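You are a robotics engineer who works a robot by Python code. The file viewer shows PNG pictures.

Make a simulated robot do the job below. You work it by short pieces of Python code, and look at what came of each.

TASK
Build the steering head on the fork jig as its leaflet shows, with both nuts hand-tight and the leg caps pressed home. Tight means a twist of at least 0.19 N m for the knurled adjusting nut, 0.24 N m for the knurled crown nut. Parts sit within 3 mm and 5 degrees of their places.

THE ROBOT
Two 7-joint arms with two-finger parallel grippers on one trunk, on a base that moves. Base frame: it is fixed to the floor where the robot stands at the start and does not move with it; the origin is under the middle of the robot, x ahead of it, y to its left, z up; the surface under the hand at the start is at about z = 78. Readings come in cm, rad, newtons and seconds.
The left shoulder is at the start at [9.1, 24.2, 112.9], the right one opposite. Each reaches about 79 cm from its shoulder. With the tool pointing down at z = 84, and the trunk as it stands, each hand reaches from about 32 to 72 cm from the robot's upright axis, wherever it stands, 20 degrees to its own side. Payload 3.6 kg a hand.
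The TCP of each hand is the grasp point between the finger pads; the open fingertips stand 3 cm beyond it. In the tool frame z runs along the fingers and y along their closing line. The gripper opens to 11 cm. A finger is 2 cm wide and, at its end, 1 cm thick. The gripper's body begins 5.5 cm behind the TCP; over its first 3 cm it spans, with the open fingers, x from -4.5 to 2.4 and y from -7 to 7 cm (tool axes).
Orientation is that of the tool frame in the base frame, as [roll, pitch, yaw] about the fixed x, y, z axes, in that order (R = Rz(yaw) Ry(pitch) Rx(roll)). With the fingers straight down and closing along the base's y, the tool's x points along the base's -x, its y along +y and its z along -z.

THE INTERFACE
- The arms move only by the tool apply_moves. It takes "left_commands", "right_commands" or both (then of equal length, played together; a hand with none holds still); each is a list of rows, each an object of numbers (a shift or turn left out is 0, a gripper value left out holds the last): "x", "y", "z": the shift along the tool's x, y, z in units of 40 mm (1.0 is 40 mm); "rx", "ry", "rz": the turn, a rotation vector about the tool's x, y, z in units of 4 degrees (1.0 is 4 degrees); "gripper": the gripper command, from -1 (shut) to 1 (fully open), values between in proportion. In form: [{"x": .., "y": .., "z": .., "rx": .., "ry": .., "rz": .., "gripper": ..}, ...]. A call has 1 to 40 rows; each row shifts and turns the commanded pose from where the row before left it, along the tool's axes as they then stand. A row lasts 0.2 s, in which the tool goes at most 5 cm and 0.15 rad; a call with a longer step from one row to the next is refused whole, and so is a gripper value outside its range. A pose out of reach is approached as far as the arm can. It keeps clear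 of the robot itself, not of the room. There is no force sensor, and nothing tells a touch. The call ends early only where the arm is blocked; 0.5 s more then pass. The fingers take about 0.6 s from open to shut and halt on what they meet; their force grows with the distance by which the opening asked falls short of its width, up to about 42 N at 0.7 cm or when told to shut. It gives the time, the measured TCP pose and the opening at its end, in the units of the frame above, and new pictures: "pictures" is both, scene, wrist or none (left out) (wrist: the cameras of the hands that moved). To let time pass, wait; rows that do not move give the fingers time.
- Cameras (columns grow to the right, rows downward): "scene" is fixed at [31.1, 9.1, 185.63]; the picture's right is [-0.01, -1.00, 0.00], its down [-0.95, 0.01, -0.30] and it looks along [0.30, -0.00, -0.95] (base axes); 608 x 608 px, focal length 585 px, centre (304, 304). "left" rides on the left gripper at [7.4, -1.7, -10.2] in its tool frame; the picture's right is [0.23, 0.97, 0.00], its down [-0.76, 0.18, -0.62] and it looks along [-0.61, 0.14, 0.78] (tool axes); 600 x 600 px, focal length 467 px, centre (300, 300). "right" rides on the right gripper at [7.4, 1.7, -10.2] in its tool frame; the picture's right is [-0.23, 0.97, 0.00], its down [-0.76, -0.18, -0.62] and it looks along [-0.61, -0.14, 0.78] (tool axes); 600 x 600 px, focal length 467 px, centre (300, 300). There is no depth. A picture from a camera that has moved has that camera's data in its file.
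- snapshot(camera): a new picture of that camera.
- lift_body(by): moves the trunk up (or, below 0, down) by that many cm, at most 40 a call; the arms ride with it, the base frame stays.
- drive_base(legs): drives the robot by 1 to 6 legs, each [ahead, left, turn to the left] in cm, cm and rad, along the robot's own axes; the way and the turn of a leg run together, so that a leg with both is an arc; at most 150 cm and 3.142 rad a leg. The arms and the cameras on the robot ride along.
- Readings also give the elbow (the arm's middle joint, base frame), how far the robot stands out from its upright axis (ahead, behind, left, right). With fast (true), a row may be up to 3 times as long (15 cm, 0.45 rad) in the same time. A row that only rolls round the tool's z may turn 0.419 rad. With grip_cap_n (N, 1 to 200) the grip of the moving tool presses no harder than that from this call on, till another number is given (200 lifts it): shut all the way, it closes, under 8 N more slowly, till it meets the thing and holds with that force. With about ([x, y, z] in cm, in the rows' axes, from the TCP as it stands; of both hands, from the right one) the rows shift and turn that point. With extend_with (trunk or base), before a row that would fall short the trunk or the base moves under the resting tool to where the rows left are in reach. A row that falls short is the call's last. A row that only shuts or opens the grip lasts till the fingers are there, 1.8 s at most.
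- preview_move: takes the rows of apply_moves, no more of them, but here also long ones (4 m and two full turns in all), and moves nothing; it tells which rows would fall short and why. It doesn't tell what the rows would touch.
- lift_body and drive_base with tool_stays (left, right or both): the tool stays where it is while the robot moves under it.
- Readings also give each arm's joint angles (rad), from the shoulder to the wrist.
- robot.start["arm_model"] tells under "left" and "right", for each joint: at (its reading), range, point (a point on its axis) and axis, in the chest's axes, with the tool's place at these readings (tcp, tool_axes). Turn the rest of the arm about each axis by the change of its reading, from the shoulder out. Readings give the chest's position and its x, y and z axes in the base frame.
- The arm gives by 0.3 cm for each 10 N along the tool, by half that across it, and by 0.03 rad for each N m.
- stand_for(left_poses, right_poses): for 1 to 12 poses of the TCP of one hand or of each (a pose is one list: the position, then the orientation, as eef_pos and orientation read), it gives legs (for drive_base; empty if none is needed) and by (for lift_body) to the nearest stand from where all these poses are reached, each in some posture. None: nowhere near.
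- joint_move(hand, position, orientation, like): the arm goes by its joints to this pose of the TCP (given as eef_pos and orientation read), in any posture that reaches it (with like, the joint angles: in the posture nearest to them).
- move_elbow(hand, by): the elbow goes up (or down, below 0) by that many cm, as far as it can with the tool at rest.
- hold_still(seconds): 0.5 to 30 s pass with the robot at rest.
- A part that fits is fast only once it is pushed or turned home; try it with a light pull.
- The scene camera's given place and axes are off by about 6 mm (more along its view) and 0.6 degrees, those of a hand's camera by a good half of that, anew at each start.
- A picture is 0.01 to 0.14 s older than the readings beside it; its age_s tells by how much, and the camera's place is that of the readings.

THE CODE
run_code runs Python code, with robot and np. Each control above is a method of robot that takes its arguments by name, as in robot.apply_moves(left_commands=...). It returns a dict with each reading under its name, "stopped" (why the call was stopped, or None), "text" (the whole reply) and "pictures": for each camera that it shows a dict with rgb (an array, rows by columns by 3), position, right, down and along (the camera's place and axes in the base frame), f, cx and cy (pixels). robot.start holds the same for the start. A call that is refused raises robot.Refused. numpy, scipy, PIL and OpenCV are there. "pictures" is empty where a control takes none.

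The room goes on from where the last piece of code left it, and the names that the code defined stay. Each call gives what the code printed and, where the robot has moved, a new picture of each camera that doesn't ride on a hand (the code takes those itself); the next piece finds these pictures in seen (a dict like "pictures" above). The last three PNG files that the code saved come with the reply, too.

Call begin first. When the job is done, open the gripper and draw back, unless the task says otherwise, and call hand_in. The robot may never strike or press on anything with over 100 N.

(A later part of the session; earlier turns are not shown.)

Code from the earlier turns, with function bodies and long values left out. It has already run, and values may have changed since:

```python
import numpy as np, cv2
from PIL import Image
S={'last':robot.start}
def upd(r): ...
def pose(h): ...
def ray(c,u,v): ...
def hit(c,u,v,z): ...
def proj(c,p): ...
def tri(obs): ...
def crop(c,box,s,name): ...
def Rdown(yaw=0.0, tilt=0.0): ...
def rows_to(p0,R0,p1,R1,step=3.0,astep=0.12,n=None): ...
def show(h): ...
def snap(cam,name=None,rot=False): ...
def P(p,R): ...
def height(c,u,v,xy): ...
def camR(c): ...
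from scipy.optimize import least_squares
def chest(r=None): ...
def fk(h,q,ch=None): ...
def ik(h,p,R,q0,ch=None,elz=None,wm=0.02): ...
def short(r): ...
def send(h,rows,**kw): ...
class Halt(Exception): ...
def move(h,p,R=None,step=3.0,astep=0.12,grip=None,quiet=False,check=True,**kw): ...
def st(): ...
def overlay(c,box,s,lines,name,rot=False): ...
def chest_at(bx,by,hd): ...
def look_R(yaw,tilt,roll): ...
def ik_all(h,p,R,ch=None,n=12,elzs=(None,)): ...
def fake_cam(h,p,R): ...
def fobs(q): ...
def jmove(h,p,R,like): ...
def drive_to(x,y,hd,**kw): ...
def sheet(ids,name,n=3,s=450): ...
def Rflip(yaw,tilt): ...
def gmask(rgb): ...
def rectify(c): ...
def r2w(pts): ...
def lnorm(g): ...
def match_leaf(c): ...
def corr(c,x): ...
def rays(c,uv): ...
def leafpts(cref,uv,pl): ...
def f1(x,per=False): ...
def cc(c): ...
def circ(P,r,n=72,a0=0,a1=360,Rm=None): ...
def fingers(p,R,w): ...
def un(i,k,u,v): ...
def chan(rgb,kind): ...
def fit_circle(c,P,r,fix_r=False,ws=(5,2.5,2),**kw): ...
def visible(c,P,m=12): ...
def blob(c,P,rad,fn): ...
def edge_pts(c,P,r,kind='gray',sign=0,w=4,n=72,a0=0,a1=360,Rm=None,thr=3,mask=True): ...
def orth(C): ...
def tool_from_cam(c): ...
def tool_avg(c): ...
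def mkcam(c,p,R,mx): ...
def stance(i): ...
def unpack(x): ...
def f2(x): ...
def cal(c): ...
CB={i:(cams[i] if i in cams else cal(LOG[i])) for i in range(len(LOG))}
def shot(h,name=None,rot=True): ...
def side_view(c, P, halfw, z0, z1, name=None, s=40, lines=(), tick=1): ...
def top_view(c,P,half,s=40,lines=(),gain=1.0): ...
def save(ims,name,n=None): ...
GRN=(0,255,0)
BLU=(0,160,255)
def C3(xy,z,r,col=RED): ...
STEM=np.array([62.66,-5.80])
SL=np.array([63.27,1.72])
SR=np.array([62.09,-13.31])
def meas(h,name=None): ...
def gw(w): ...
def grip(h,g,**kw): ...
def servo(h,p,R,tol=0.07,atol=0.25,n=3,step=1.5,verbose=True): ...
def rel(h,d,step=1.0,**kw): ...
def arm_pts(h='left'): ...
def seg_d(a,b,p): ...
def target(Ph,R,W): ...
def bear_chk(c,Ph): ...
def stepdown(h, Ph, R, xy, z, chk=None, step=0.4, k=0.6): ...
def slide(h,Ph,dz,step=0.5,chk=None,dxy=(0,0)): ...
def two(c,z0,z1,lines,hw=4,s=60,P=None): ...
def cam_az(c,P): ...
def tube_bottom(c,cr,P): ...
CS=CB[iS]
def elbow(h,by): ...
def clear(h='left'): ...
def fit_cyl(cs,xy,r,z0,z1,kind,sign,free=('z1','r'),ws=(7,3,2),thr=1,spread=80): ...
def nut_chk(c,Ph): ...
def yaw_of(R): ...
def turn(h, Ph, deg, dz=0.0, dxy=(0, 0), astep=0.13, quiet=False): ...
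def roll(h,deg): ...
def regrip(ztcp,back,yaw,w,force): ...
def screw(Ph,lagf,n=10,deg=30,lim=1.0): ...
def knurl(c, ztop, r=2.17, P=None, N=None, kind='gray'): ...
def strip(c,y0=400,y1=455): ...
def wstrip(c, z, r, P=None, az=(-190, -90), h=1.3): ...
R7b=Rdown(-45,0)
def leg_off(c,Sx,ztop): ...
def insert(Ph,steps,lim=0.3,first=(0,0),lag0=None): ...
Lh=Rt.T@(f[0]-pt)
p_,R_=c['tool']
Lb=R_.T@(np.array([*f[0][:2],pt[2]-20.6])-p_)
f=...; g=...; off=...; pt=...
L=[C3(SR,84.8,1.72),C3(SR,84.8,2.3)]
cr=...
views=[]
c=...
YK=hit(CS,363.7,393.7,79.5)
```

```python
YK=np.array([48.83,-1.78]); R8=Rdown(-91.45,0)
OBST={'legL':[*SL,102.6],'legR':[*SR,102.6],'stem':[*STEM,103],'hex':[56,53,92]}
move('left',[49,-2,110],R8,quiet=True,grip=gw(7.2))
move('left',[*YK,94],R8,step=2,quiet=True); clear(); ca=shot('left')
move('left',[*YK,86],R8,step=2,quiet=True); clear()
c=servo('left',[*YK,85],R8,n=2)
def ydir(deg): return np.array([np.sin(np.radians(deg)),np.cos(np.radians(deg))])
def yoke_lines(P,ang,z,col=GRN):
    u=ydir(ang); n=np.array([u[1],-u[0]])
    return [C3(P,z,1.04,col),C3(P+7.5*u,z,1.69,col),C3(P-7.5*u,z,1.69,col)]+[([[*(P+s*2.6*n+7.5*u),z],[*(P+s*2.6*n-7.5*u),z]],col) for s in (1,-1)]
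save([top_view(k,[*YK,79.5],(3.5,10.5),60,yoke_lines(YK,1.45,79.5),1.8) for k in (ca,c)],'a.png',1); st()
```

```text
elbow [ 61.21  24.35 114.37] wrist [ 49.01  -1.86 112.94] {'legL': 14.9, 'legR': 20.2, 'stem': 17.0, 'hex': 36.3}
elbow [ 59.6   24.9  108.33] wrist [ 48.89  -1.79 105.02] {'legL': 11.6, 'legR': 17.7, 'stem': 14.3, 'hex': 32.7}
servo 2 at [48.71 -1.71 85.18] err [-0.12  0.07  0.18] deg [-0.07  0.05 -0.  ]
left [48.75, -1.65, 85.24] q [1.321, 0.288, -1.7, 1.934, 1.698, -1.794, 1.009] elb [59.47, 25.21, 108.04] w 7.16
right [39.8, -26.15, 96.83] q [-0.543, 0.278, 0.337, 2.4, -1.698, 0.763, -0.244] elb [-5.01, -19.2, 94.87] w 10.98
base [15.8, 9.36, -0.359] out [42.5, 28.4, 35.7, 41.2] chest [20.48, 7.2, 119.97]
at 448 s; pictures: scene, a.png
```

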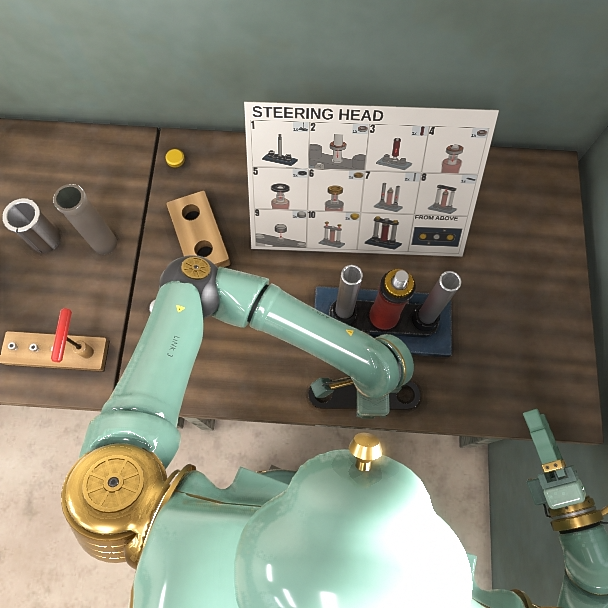

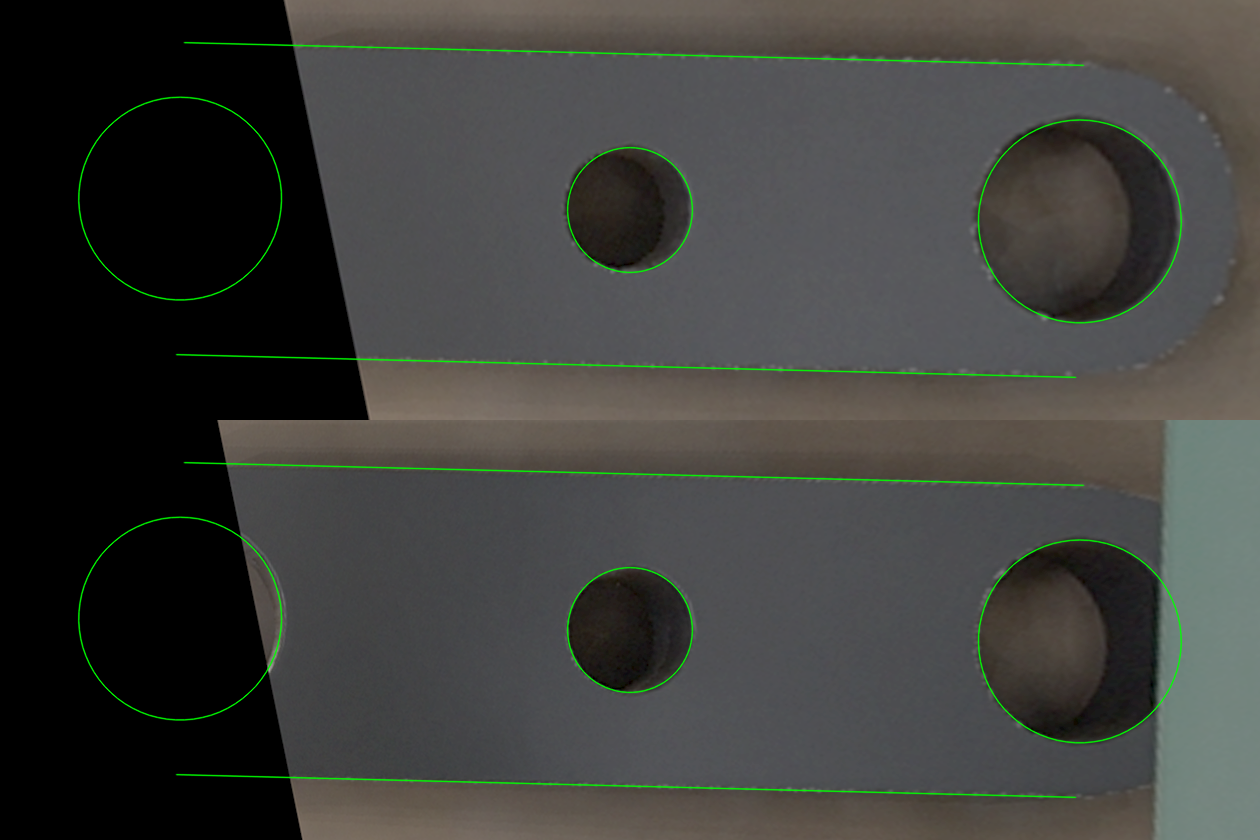

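```python
for z in (82.3,81.6,81.22): e,c=stepdown('left',np.zeros(3),R8,YK,z,step=0.6,k=0.7)
clear()
grip('left',-1,grip_cap_n=200)
c1_=shot('left'); pt,Rt=c1_['tool']
f=fit_circle(c1_,[*YK,79.5],1.06,sign=1,thr=1,ws=(6,3,2)); print(f,pt,yaw_of(Rt))
Yh=Rt.T@(f[0]-pt); print(Yh)
cur,lag,c=slide('left',Yh,3,step=0.6)
p_,R_=c['tool']; py=p_+R_@Yh; print(fit_circle(c,py,1.06,sign=1,thr=1,ws=(6,3,2)),py)
save([top_view(c1_,f[0],(3.5,10.5),60,yoke_lines(f[0][:2],-90-yaw_of(Rt),79.5),1.8),top_view(c,py,(3.5,10.5),60,yoke_lines(py[:2],-90-yaw_of(R_),py[2]),1.8)],'a.png',1)
```

```text
z 82.30 err [ 0.14  0.08 -0.13] lag [ 0.3   0.09 -0.03] deg [0.02 0.16 0.06] w 7.16 
z 81.60 err [ 0.05 -0.05 -0.06] lag [ 0.31  0.02 -0.09] deg [-0.13  0.13 -0.01] w 7.16 
z 81.22 err [0.04 0.   0.09] lag [0.34 0.03 0.  ] deg [-0.09  0.06 -0.03] w 7.16 
elbow [ 58.28  25.1  105.39] wrist [ 48.84  -1.8  100.39] {'legL': 11.7, 'legR': 17.7, 'stem': 14.4, 'hex': 31.0}
width 5.2 None
(array([48.79, -1.77, 79.5 ]), np.float64(1.04014679166774), 56, 0.28306092144390876) [48.81 -1.74 81.28] -91.42844000588988
[-0.02 -0.02  1.78]
at [48.7  -1.79 82.34] lag [ 0.18  0.04 -0.19] deg [-0.09  0.15 -0.02] w 5.2 
(array([48.7 , -1.79, 82.34]), np.float64(1.0396959706435105), 52, 0.2878089492592114) [48.7  -1.79 82.34]
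at 452 s; pictures: scene, a.png
```

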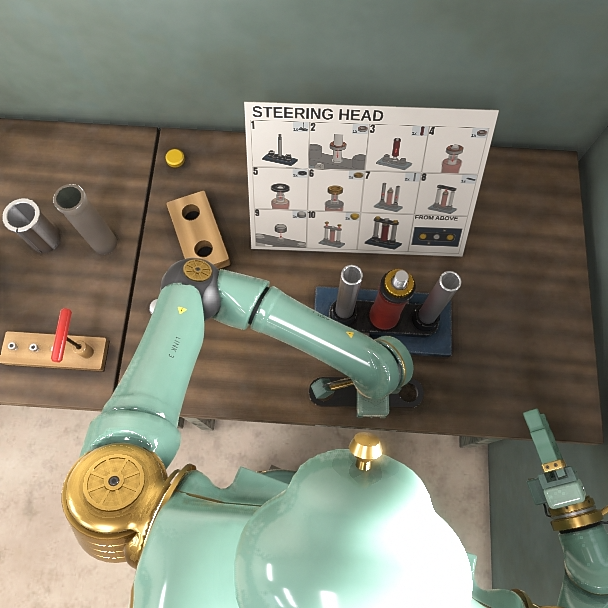

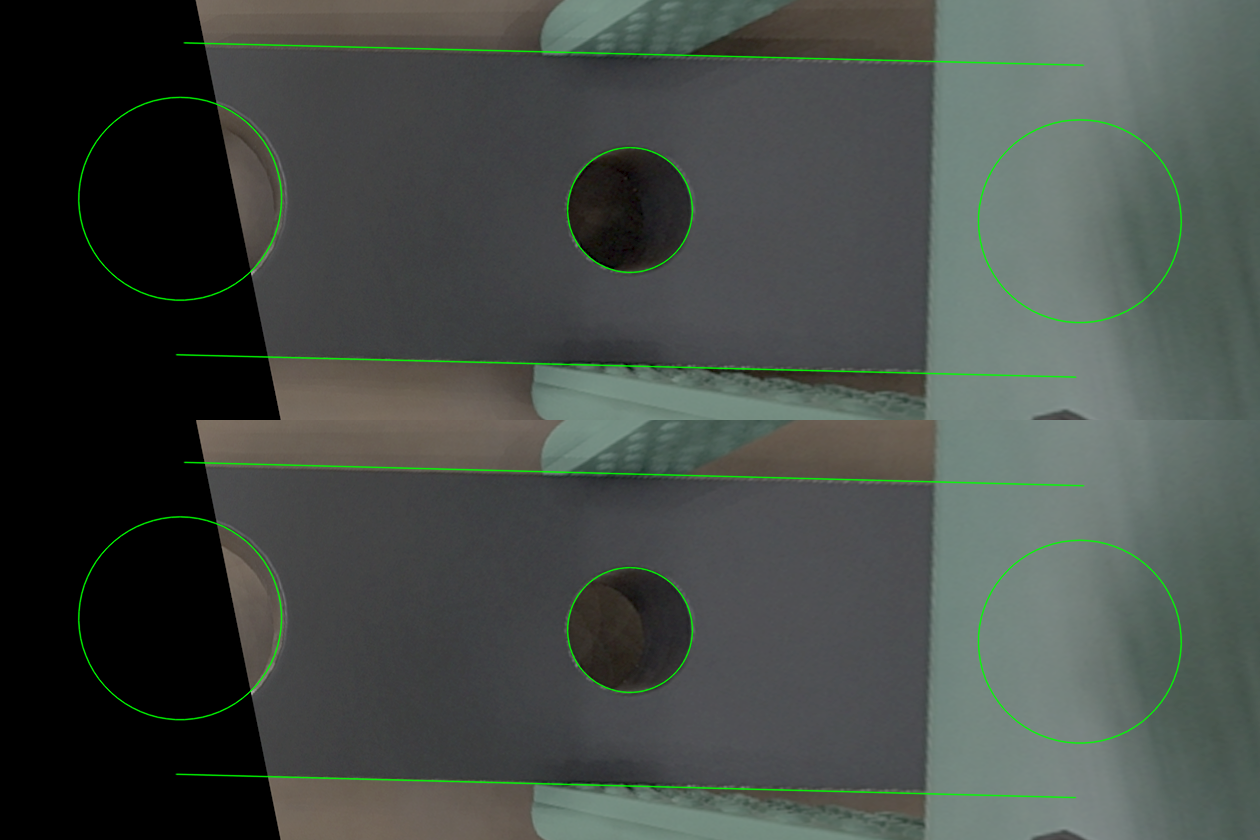

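```python
R8p=Rdown(-94.45,0); SC_=np.array([62.66,-5.80])
move('left',[49,-3,110],R8,step=2,quiet=True)
move('left',target(Yh,R8p,[STEM[0]-0.2,STEM[1],107]),R8p,step=2,quiet=True)
move('left',target(Yh,R8p,[STEM[0]-0.2,STEM[1],105.6]),R8p,step=0.7,quiet=True)
c=servo('left',target(Yh,R8p,[*STEM,105.2]),R8p,n=3,tol=0.06,atol=0.2)
p_,R_=c['tool']; py=p_+R_@Yh; print(py,yaw_of(R_))
cr=shot('right')
L=yoke_lines(py[:2],-90-yaw_of(R_),py[2]-1.45)+[C3(STEM,103.2,0.87),C3(SL,102.62,1.6),C3(SR,102.62,1.6)]
a=side_view(cr,STEM,9,99,108,s=75,lines=L); b=side_view(cr,STEM,9,99,108,s=75)
save([a,b],'a.png',1)
save([top_view(c,[*STEM,103.2],(3.5,9),75,L,1.8)],'b.png')
```

```text
servo 3 at [ 62.66  -5.66 107.14] err [-0.02  0.12  0.15] deg [ 0.07 -0.18  0.13]
[ 62.64  -5.68 105.35] -94.3203663311155
at 460 s; pictures: scene, a.png, b.png
```

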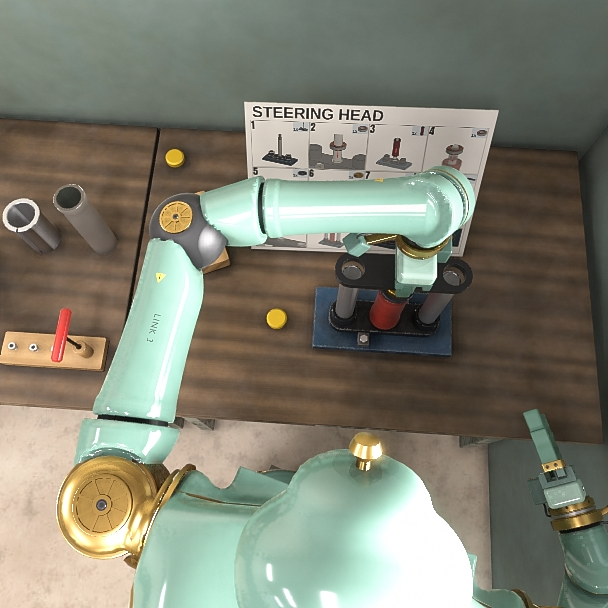

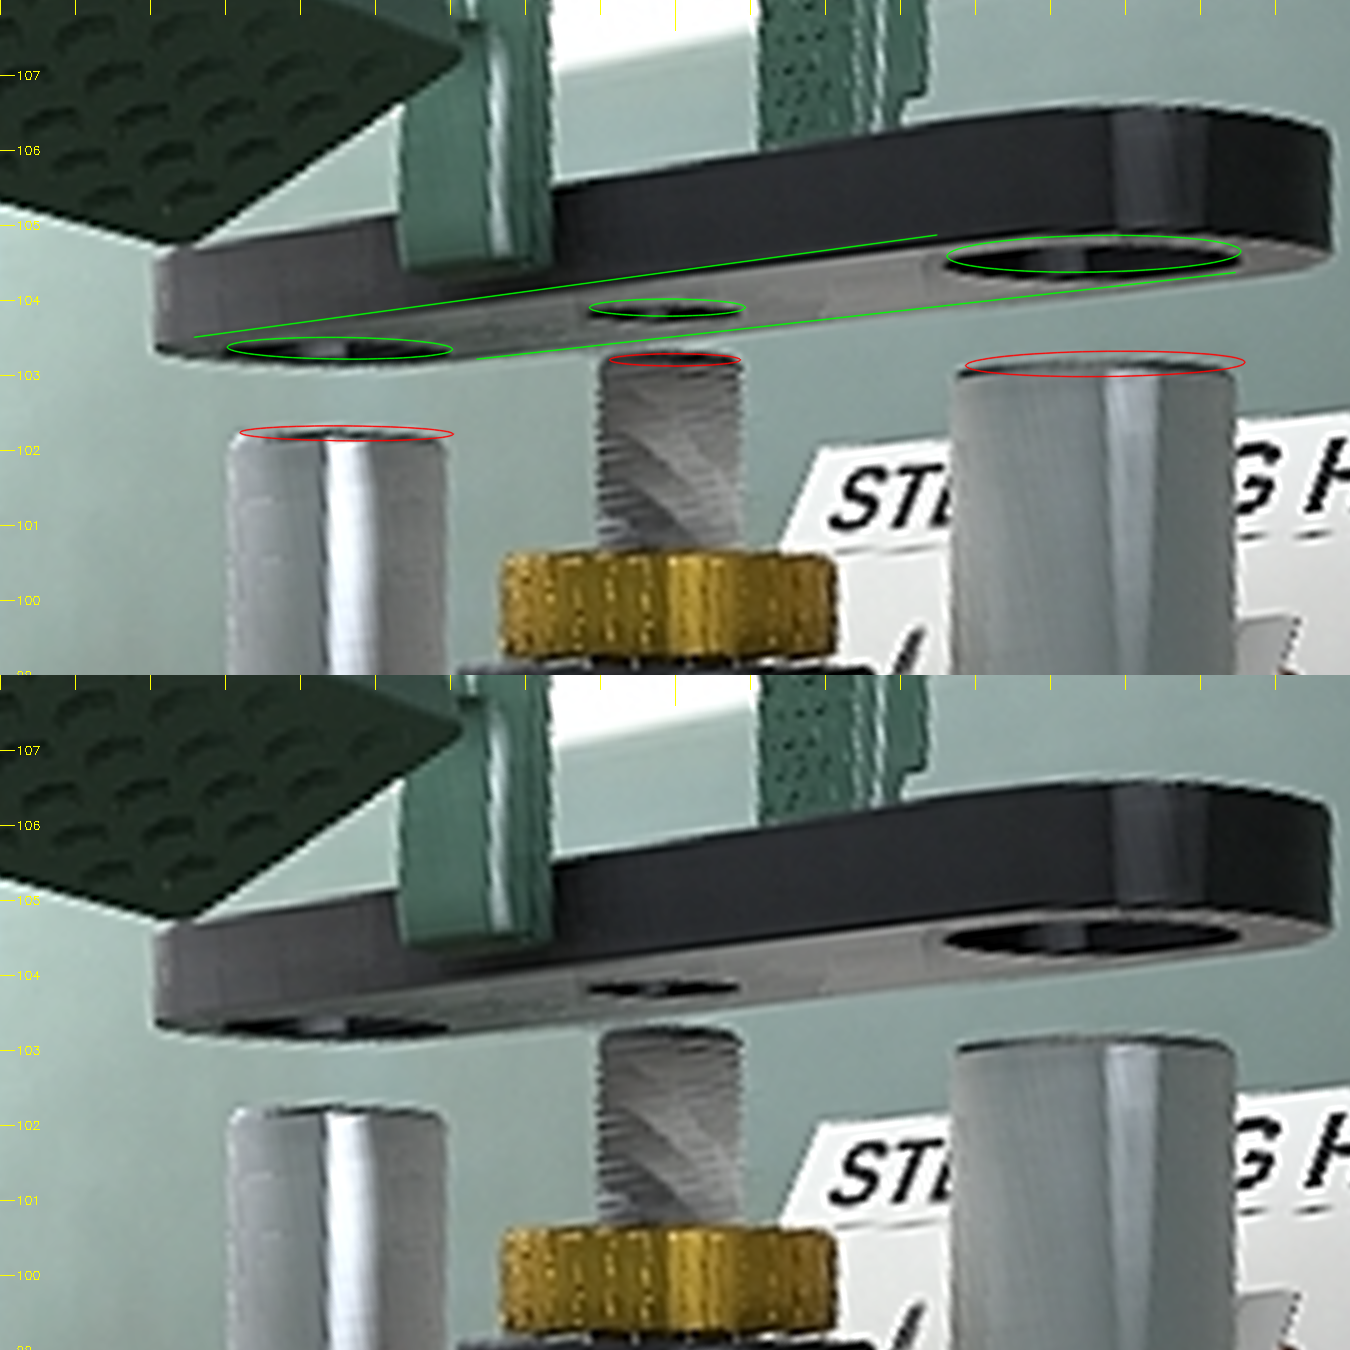

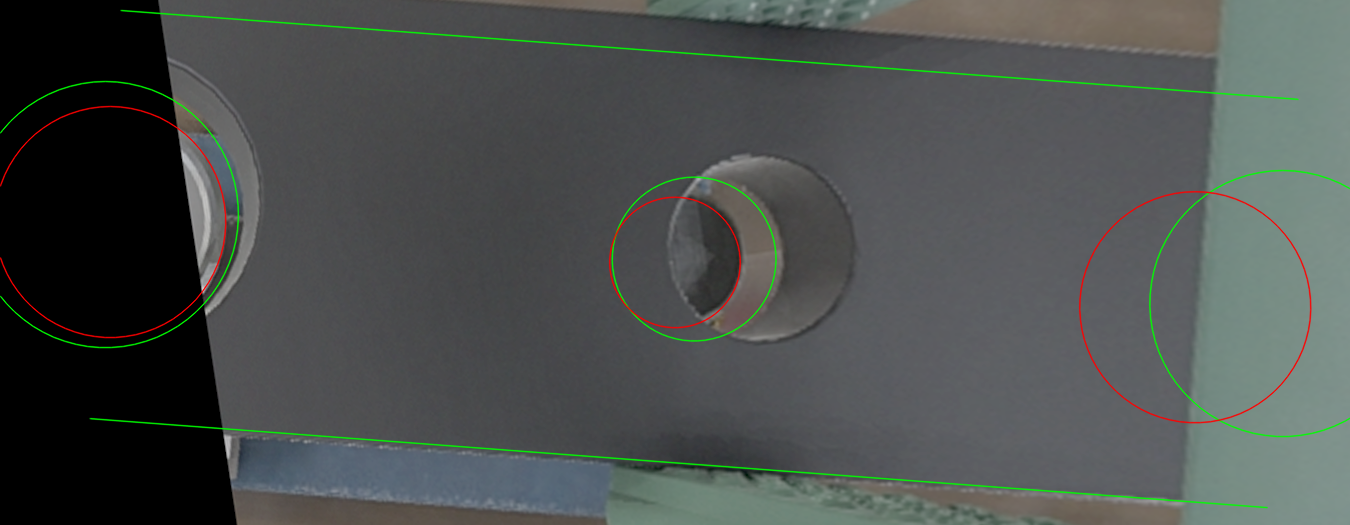

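```python
ok=True
for z in (105.0,104.75,104.5,104.25):
    e,c=stepdown('left',Yh,R8p,[62.65,-5.77],z,step=0.15,k=0.6)
    if e>0.25: ok=False;break
if ok: cur,lag,c=insert(Yh,[-0.2,-0.2,-0.2,-0.25,-0.3,-0.3,-0.3,-0.3,-0.25,-0.25,-0.2,-0.2],lim=0.3)
cr=shot('right'); save([side_view(cr,STEM,9,98,107,s=70),np.rot90(c['rgb'],2)],'a.png',1)
```

```text
z 105.00 err [-0.08  0.07 -0.  ] lag [0.25 0.   0.13] deg [0.09 0.39 0.07] w 5.2 
z 104.75 err [-0.11 -0.08 -0.16] lag [ 0.16 -0.09 -0.03] deg [-0.35 -0.16  0.1 ] w 5.2 
z 104.50 err [ 0.11  0.02 -0.1 ] lag [ 0.32 -0.06 -0.13] deg [ 0.17  0.06 -0.26] w 5.2 
z 104.25 err [-0.03 -0.06  0.19] lag [ 0.24 -0.12  0.06] deg [-0.02  0.05 -0.16] w 5.2 
at [ 62.61  -5.71 104.25] lag [0.24 0.01 0.06] deg [ 0.05 -0.04 -0.17] w 5.2 
at [ 62.56  -5.76 103.93] lag [ 0.18 -0.05 -0.05] deg [-0.03 -0.12 -0.14] w 5.2 
at [ 62.7   -5.79 103.67] lag [ 0.32 -0.08 -0.11] deg [ 0.14 -0.06 -0.15] w 5.2 
at [ 62.64  -5.77 103.54] lag [ 0.26 -0.06  0.01] deg [ 0.16 -0.03 -0.14] w 5.2 
at [ 62.64  -5.77 103.31] lag [ 0.27 -0.06  0.07] deg [ 0.14 -0.06 -0.12] w 5.2 
at [ 62.63  -5.81 103.07] lag [ 0.25 -0.1   0.13] deg [ 0.13 -0.09 -0.17] w 5.2 
at [ 62.59  -5.77 102.82] lag [ 0.22 -0.07  0.18] deg [ 0.18 -0.04 -0.16] w 5.2 
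at [ 62.62  -5.83 102.37] lag [ 0.24 -0.12  0.03] deg [ 0.07  0.   -0.17] w 5.2 
at [ 62.63  -5.85 102.09] lag [ 0.25 -0.14  0.01] deg [ 0.19 -0.03 -0.17] w 5.2 
at [ 62.7   -5.83 102.08] lag [ 0.32 -0.12  0.25] deg [-0.02 -0.16 -0.12] w 5.2 
at [ 62.7   -5.83 102.07] lag [ 0.32 -0.11  0.44] deg [-0.02 -0.11 -0.11] w 5.2
at 470 s; pictures: scene, a.png
```

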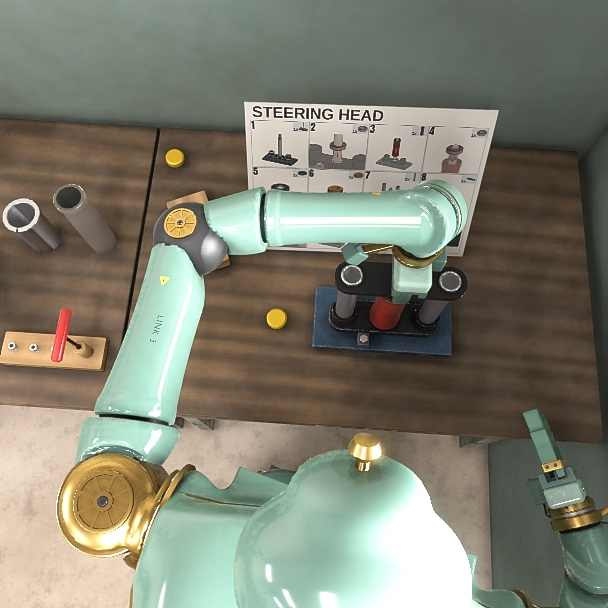

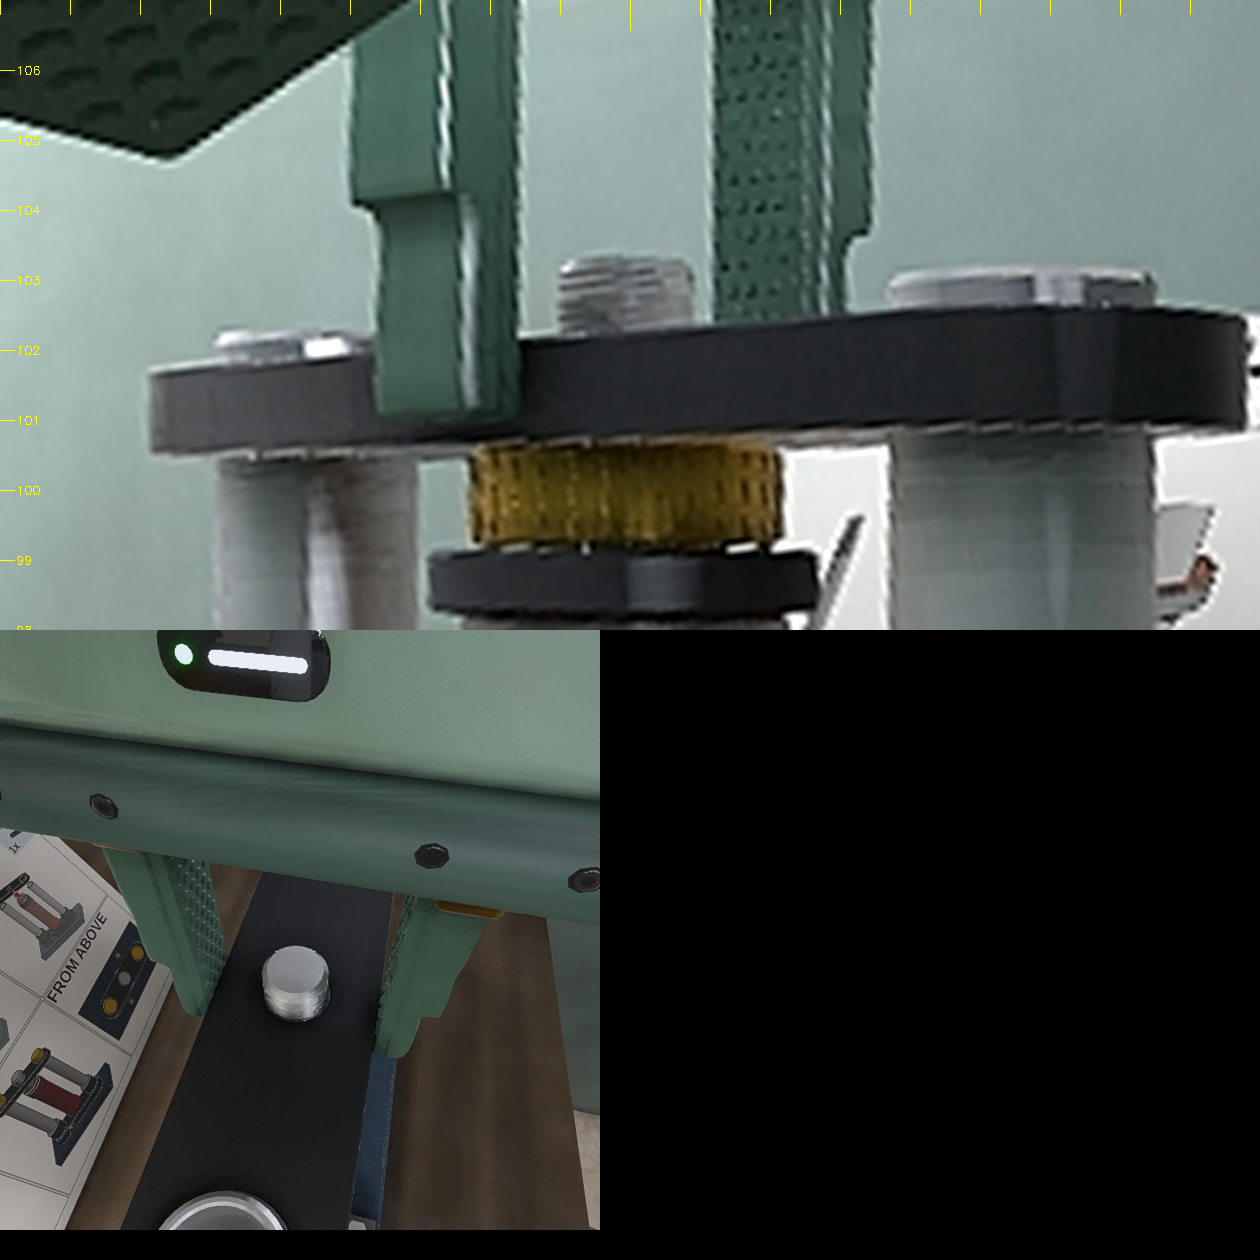

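```python
rel('left',[0,0,0.35]); grip('left',gw(7.0)); rel('left',[0,0,6],step=1.5)
CR=hit(CS,159,307,80.2)[:2]; print(CR)
R9=Rdown(-45,0)
move('left',[64,25,108],R9,step=2.5,quiet=True,grip=gw(6.0))
OBST.update(pipe=[80.7,49.5,96],hex=[57,53,92])
move('left',[*CR,92],R9,step=2.5,quiet=True); clear(); ca=shot('left')
move('left',[*CR,86],R9,step=2,quiet=True); clear()
c=servo('left',[*CR,85],R9,n=1)
print(fit_cyl([c,ca,CB[7],CB[11],CB[4]],CR,1.9,78.05,80,'orange',1))
L=[C3(CR,78.05,1.9),C3(CR,80,1.9,GRN)]
save([side_view(c,CR,3,73,85,s=50,lines=L),side_view(CB[7],CR,3,73,85,s=50,lines=L),top_view(c,[*CR,80],3,100,L)],'a.png')
```

```text
width 6.98 None
[65.66 36.63]
elbow [ 46.19  56.44 118.98] wrist [ 65.94  36.71 111.33] {'legL': 36.2, 'legR': 50.9, 'stem': 43.4, 'hex': 23.5, 'pipe': 24.8}
elbow [ 47.59  55.48 117.54] wrist [ 65.86  36.79 105.09] {'legL': 35.3, 'legR': 50.3, 'stem': 42.8, 'hex': 19.7, 'pipe': 21.5}
servo 1 at [65.57 36.62 85.07] err [-0.08 -0.01  0.07] deg [-0.17  0.05  0.03]
(array([65.67, 36.78,  1.82, 79.85]), 0.0320705802457657, 345)
at 480 s; pictures: scene, a.png
```

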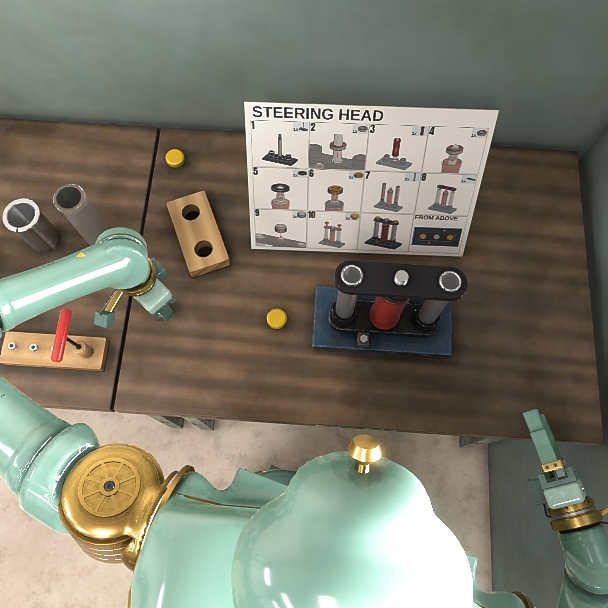

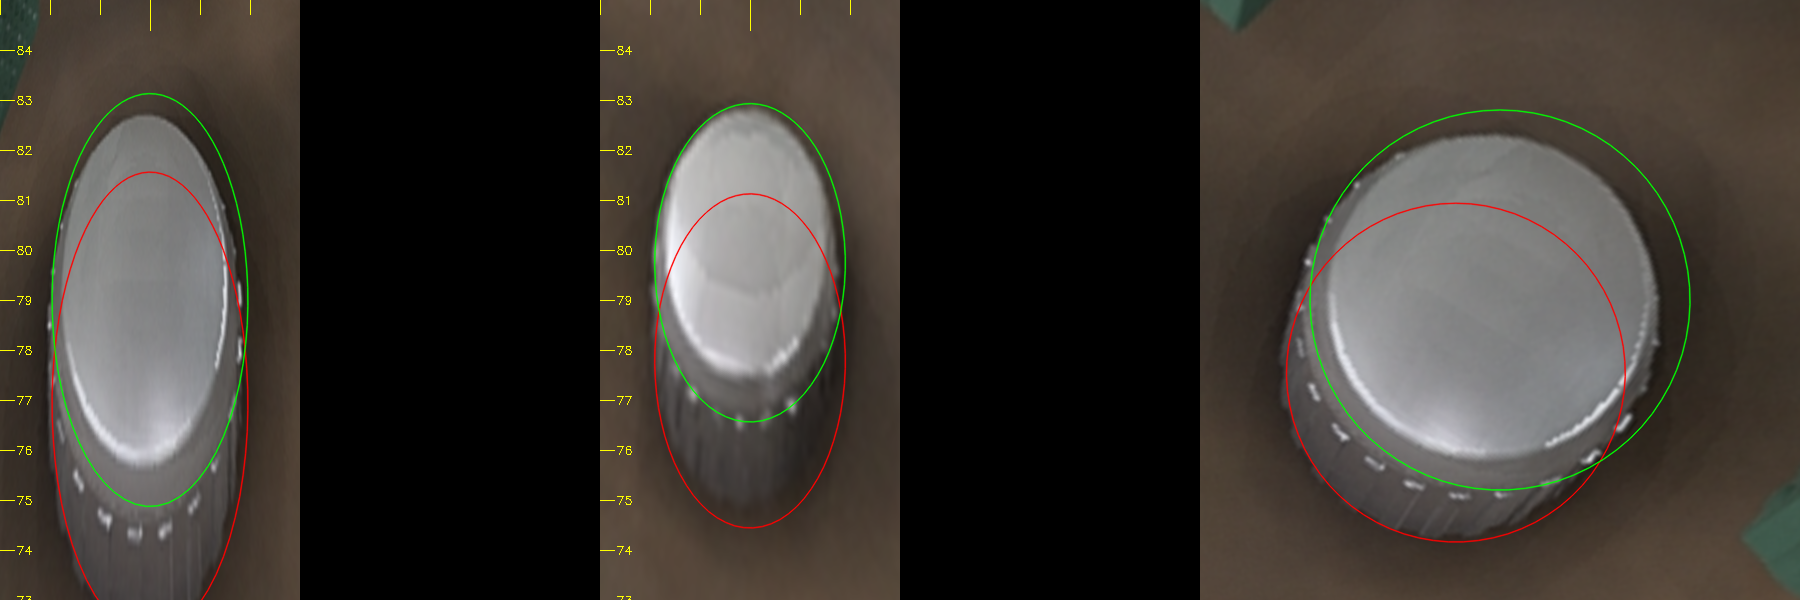

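```python
CR=np.array([65.67,36.77]); vs=[c]
for yw in (-135,-90,20):
    move('left',[*CR,85],Rdown(yw,0),quiet=True); vs.append(shot('left'))
def fit_multi(cs,P,r,kind='gray',sign=0,ws=(6,3,2),thr=2,arc=None):
    x=np.array([*P,r],float)
    for w in ws:
        E=[(c,edge_pts(c,x[:3],x[3],kind=kind,sign=sign,w=w,thr=thr,**({} if arc is None else dict(a0=cam_az(c,x[:2])+arc[0],a1=cam_az(c,x[:2])+arc[1])))) for c in cs]
        def f(y):
            o=[]
            for c,e in E:
                d=rays(c,e); W=c['position']+d*((y[2]-c['position'][2])/d[:,2])[:,None]; o.append((np.linalg.norm(W[:,:2]-y[:2],axis=1)-y[3])/0.03)
            return np.concatenate(o)
        s=least_squares(f,x,loss='cauchy'); x=s.x
    return x,float(np.median(np.abs(s.fun))*0.03)
fx=fit_multi(vs,[*CR,79.95],1.6,sign=-1); print(fx)
fx=fx[0]; save([top_view(v,fx[:3],2.8,80,[C3(fx,fx[2],fx[3],GRN),C3(fx,78.05,1.85)]) for v in vs],'a.png',2)
```

```text
(array([65.69, 36.68, 80.02,  1.61]), 0.024630422478035596)
at 489 s; pictures: scene, a.png
```

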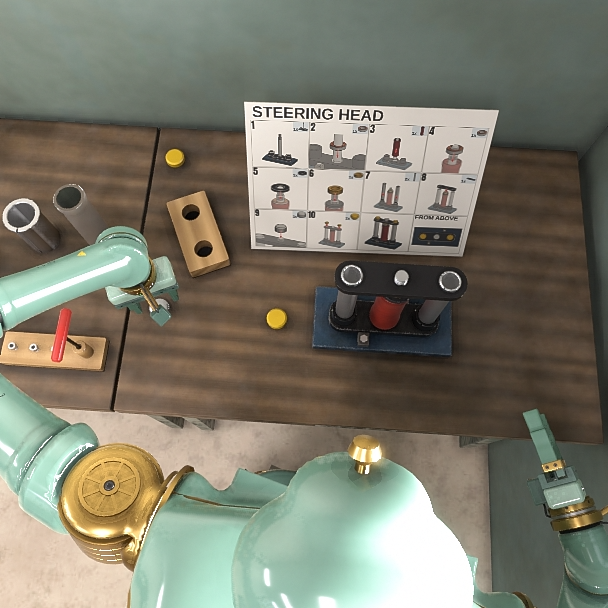

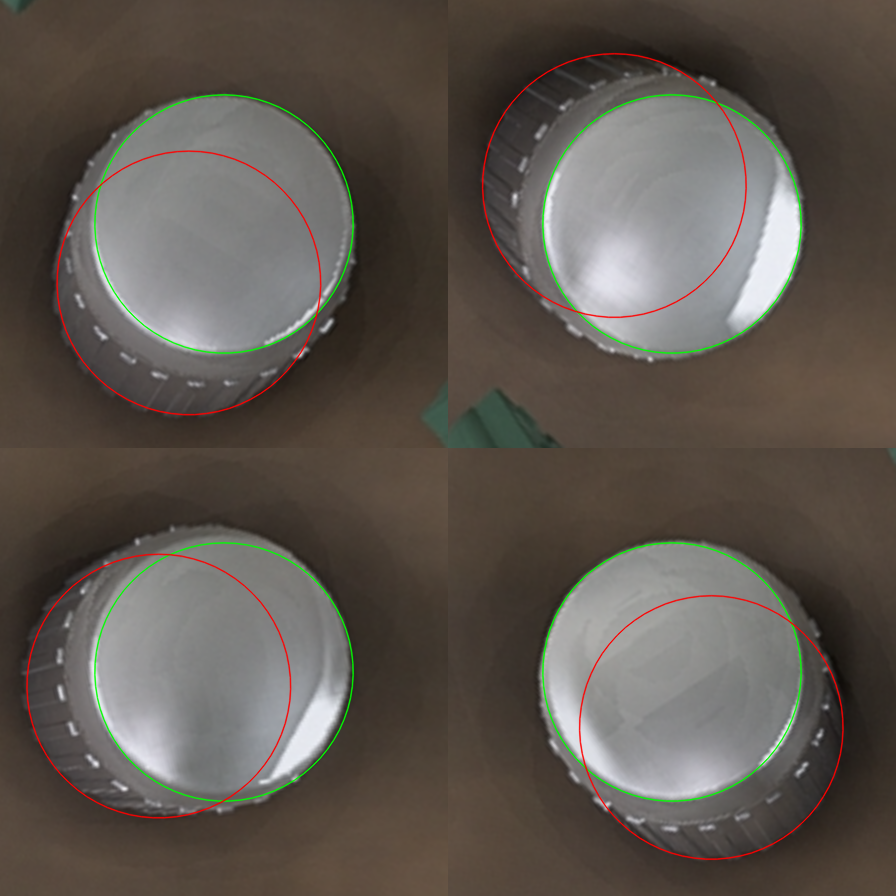

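```python
CR=np.array([65.69,36.70]); R9=Rdown(20,0)
for z in (82.6,81.7,81.35): e,c=stepdown('left',np.zeros(3),R9,CR,z,step=0.6,k=0.7)
def crown_chk(c,Ph):
    p,R=c['tool']; pb=p+R@Ph; f=fit_circle(c,pb,1.61,sign=-1,ws=(6,3,2))
    return pb,(f[0][:2]-pb[:2],round(float(f[1]),3),f[2]) if f else None
grip('left',-1,grip_cap_n=30)
c1_=shot('left'); pt,Rt=c1_['tool']; f=fit_circle(c1_,[*CR,80.02],1.61,sign=-1,ws=(6,3,2)); Ch=Rt.T@(f[0]-pt); print(f,pt,Ch)
Cb=Ch+Rt.T@np.array([0,0,78.05-80.02])
rel('left',[0,0,4],step=1); c=shot('left'); print(crown_chk(c,Ch))
Image.fromarray(np.rot90(c['rgb'],2)).save('l.png')
move('left',[64,28,110],R9,step=2.5,quiet=True)
R9s=Rdown(25,0)
move('left',target(Cb,R9s,[STEM[0]-0.2,STEM[1],106.5]),R9s,step=2.5,quiet=True)
move('left',target(Cb,R9s,[STEM[0]-0.2,STEM[1],104.3]),R9s,step=1,quiet=True)
c=servo('left',target(Cb,R9s,[*STEM,103.9]),R9s,n=3,tol=0.08); print(crown_chk(c,Ch)); print(S['last']['left_joint angles'])
pb=c['tool'][0]+c['tool'][1]@Cb
cr=shot('right'); side_view(cr,STEM,4,100,108,'a.png',s=90,lines=[C3(STEM,103.1,1.0),C3(pb,pb[2],1.85,GRN)])
```

```text
z 82.60 err [0.01 0.11 0.13] lag [ 0.17 -0.12  0.09] deg [-0.13 -0.15  0.01] w 5.99 
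z 81.70 err [-0.03  0.02  0.03] lag [ 0.14 -0.13  0.12] deg [-0.14 -0.21 -0.03] w 5.99 
z 81.35 err [ 0.17 -0.   -0.09] lag [ 0.32 -0.14  0.04] deg [-0.12  0.33 -0.07] w 5.99 
width 3.49 None
(array([65.77, 36.58, 80.02]), np.float64(1.6385680206097077), 53, 0.20631705248911458) [65.76 36.56 81.36] [-0.02  0.01  1.34]
(array([65.63, 36.62, 83.9 ]), (array([ 0.  , -0.01]), 1.643, 49))
servo 3 at [ 62.63  -5.63 107.11] err [-0.02  0.18 -0.1 ] deg [-0.13  0.09  0.04]
(array([ 62.64,  -5.62, 105.77]), (array([ 0.  , -0.01]), 1.637, 40))
[1.876, 0.253, -1.616, 1.506, 2.36, -1.922, 2.665]
at 505 s; pictures: scene, l.png, a.png
```

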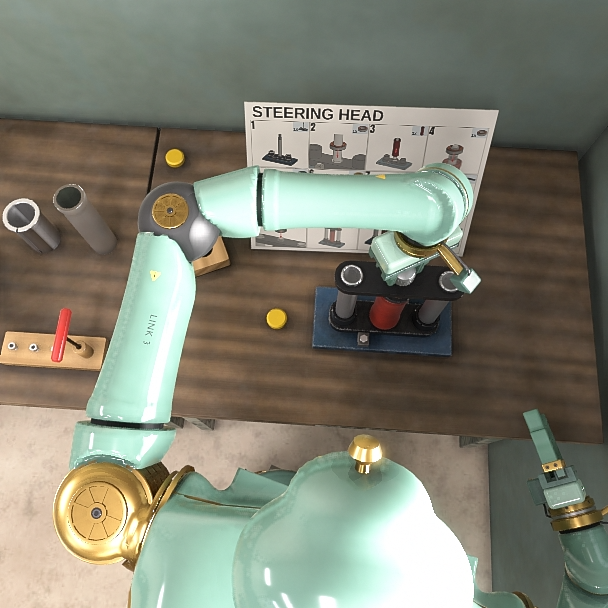

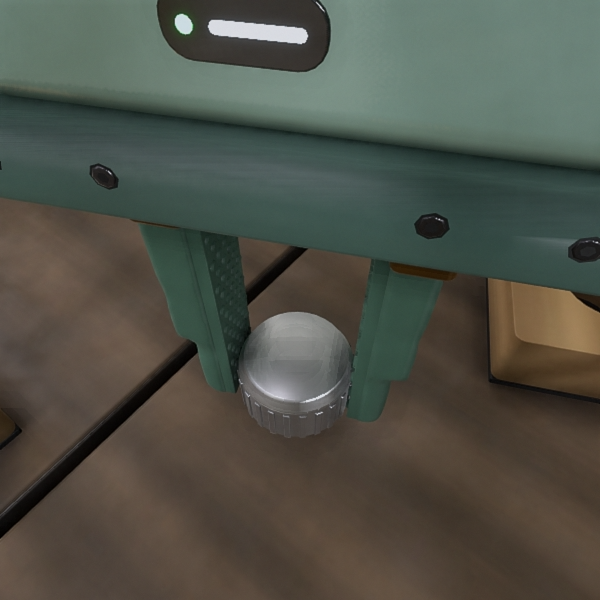

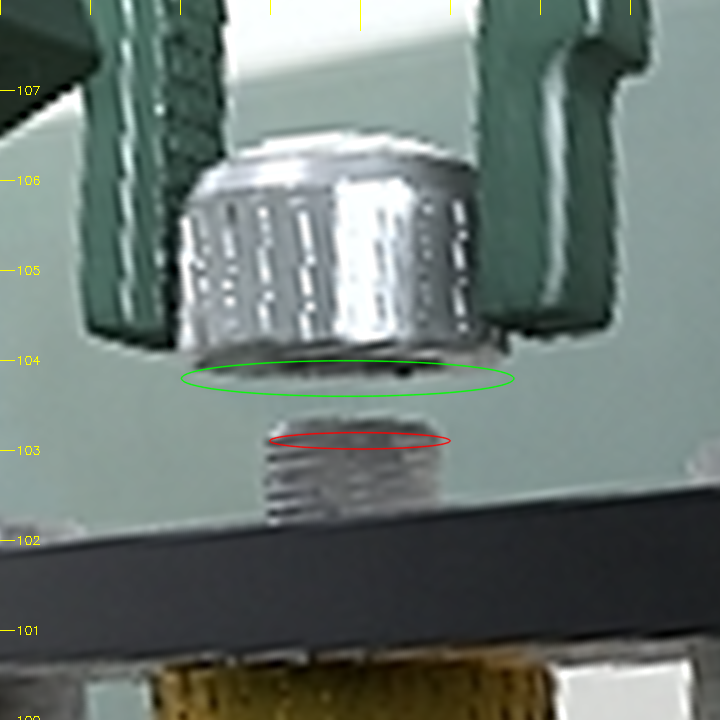

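```python
ok=True
for z in (103.65,103.5,103.3,103.1):
    e,c=stepdown('left',Cb,R9s,[62.66,-5.79],z,step=0.12,k=0.6,chk=crown_chk)
    if e>0.25: ok=False;break
if ok: cur,lag,c=insert(Cb,[-0.15,-0.15,-0.2,-0.2,-0.2,-0.2,-0.2],lim=0.22)
cr=shot('right'); save([side_view(cr,STEM,4,100,107,s=90),np.rot90(c['rgb'],2)],'a.png')
```

```text
z 103.65 err [ 0.08 -0.08  0.05] lag [ 0.08 -0.29  0.18] deg [-0.08  0.05  0.02] w 3.49 (array([0.02, 0.03]), 1.594, 13)
z 103.50 err [-0.    0.08  0.02] lag [ 0.04 -0.17  0.2 ] deg [-0.14 -0.01  0.07] w 3.49 (array([0.03, 0.07]), 1.545, 17)
z 103.30 err [-0.06 -0.09 -0.05] lag [-0.01 -0.32  0.14] deg [ 0.35  0.02 -0.02] w 3.49 (array([0.04, 0.02]), 1.577, 11)
z 103.10 err [0.06 0.11 0.11] lag [ 0.07 -0.19  0.25] deg [0.37 0.02 0.1 ] w 3.49 (array([ 0.01, -0.02]), 1.581, 11)
at [ 62.71  -5.73 103.07] lag [ 0.06 -0.23  0.26] deg [0.23 0.17 0.15] w 3.49 
at [ 62.74  -5.76 103.01] lag [ 0.09 -0.27  0.36] deg [0.17 0.19 0.03] w 3.49 
at [ 62.82  -5.78 102.63] lag [ 0.18 -0.29  0.18] deg [0.19 0.21 0.15] w 3.49 
at [ 62.81  -5.72 102.36] lag [ 0.16 -0.21  0.1 ] deg [0.02 0.17 0.1 ] w 3.53 
at [ 62.81  -5.71 102.36] lag [ 0.16 -0.21  0.31] deg [0.05 0.1  0.09] w 3.49 
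at [ 62.81  -5.72 102.36] lag [ 0.16 -0.21  0.5 ] deg [-0.01  0.06  0.09] w 3.49
at 512 s; pictures: scene, a.png
```

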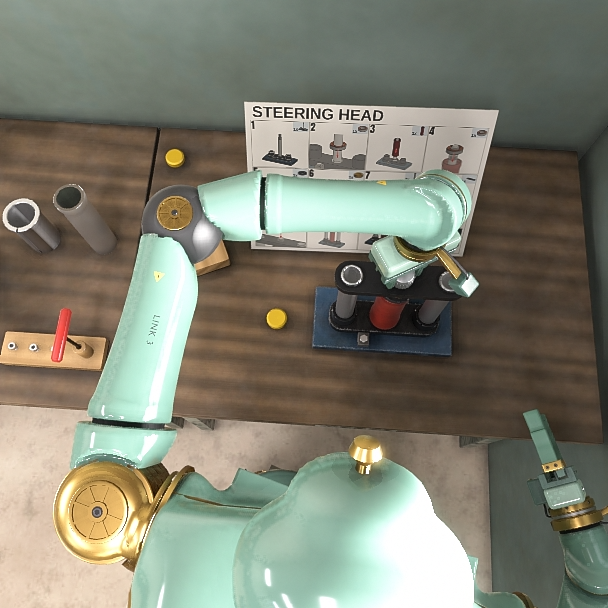

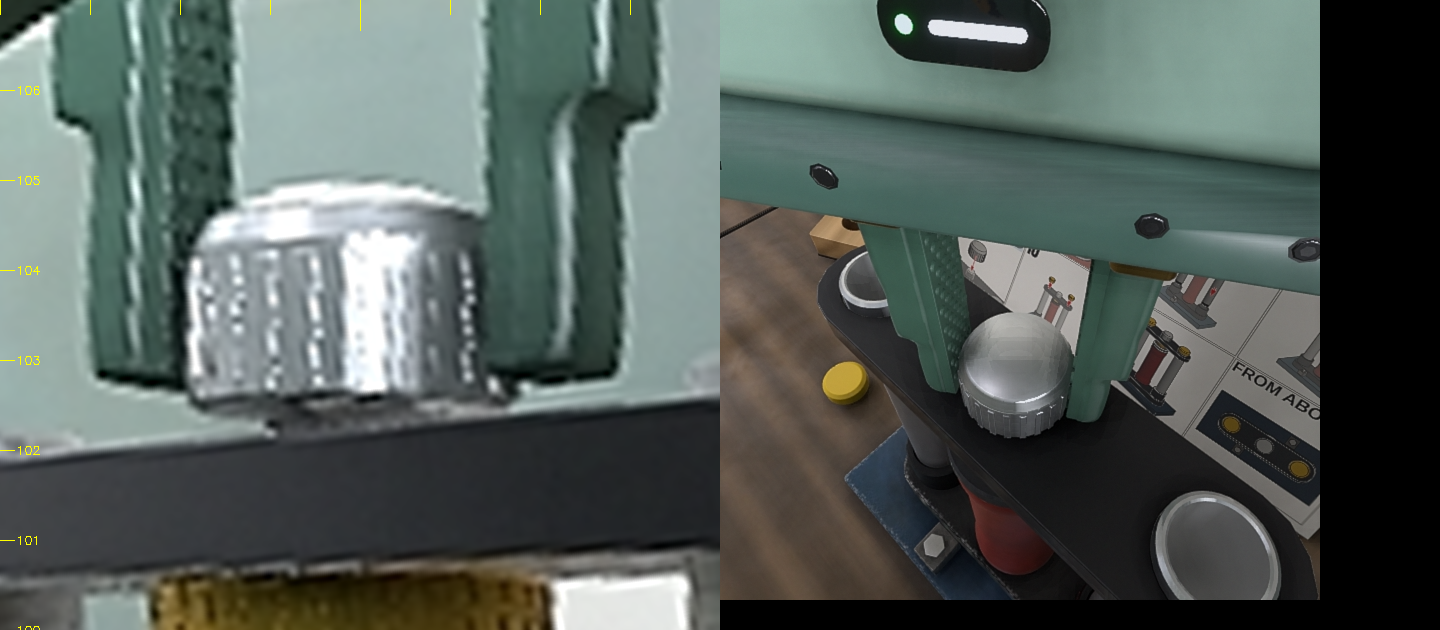

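```python
def screw(Ph,lagf,n=10,deg=30,lim=0.8,dz0=-0.05,pre=0.12,dxy0=(0,0)):
    dz=dz0; tot=0; cs=[]
    for k in range(n):
        cur,lag,a,c=turn('left',Ph,deg,dz,dxy0 if k==0 else (0,0)); tot+=deg; cs.append(c)
        dz=float(np.clip(0.7*(lag[2]-lagf[2]-pre),-0.06,0.06))
        if a[2]>lim: return tot,True,cs
    return tot,False,cs
def cstrip(c): return np.array(Image.fromarray(np.rot90(c['rgb'],2)).crop((235,385,360,445)).resize((375,180),Image.BICUBIC))
tot,tight,cs=screw(Cb,np.array([0,0,0.18]),dz0=0.15,dxy0=(0.08,0.0)); print(tot,tight)
cr=shot('right'); side_view(cr,STEM,4,100,107,'a.png',s=90); save([cstrip(k) for k in cs],'b.png',3)
```

```text
yaw -5.1 at [ 62.84  -5.77 102.38] lag [ 0.11 -0.26  0.38] deg [ 0.01  0.12 -0.01] w 3.49 q7 2.19
yaw -35.2 at [ 62.84  -5.8  102.26] lag [ 0.1  -0.29  0.2 ] deg [ 0.07  0.03 -0.15] w 3.49 q7 1.745
yaw -65.4 at [ 62.78  -5.9  102.31] lag [ 0.04 -0.39  0.31] deg [-0.01  0.02 -0.31] w 3.49 q7 1.276
yaw -95.2 at [ 62.75  -5.97 102.36] lag [ 0.02 -0.45  0.35] deg [-0.06  0.1  -0.13] w 3.49 q7 0.843
yaw -125.1 at [ 62.72  -5.9  102.29] lag [-0.01 -0.39  0.25] deg [-0.01  0.15 -0.02] w 3.49 q7 0.37
yaw -155.0 at [ 62.68  -5.91 102.3 ] lag [-0.05 -0.41  0.3 ] deg [0.08 0.24 0.07] w 3.49 q7 -0.152
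yaw 175.0 at [ 62.56  -5.82 102.3 ] lag [-0.17 -0.33  0.29] deg [0.16 0.12 0.04] w 3.49 q7 -0.679
yaw 144.8 at [ 62.63  -5.85 102.27] lag [-0.1  -0.35  0.27] deg [ 0.17  0.09 -0.18] w 3.49 q7 -1.19
yaw 115.1 at [ 62.65  -5.78 102.31] lag [-0.09 -0.28  0.33] deg [ 0.18 -0.14  0.11] w 3.49 q7 -1.723
yaw 84.8 at [ 62.68  -5.71 102.36] lag [-0.07 -0.21  0.36] deg [ 0.09 -0.12 -0.15] w 3.49 q7 -2.238
300 False
at 526 s; pictures: scene, a.png, b.png
```

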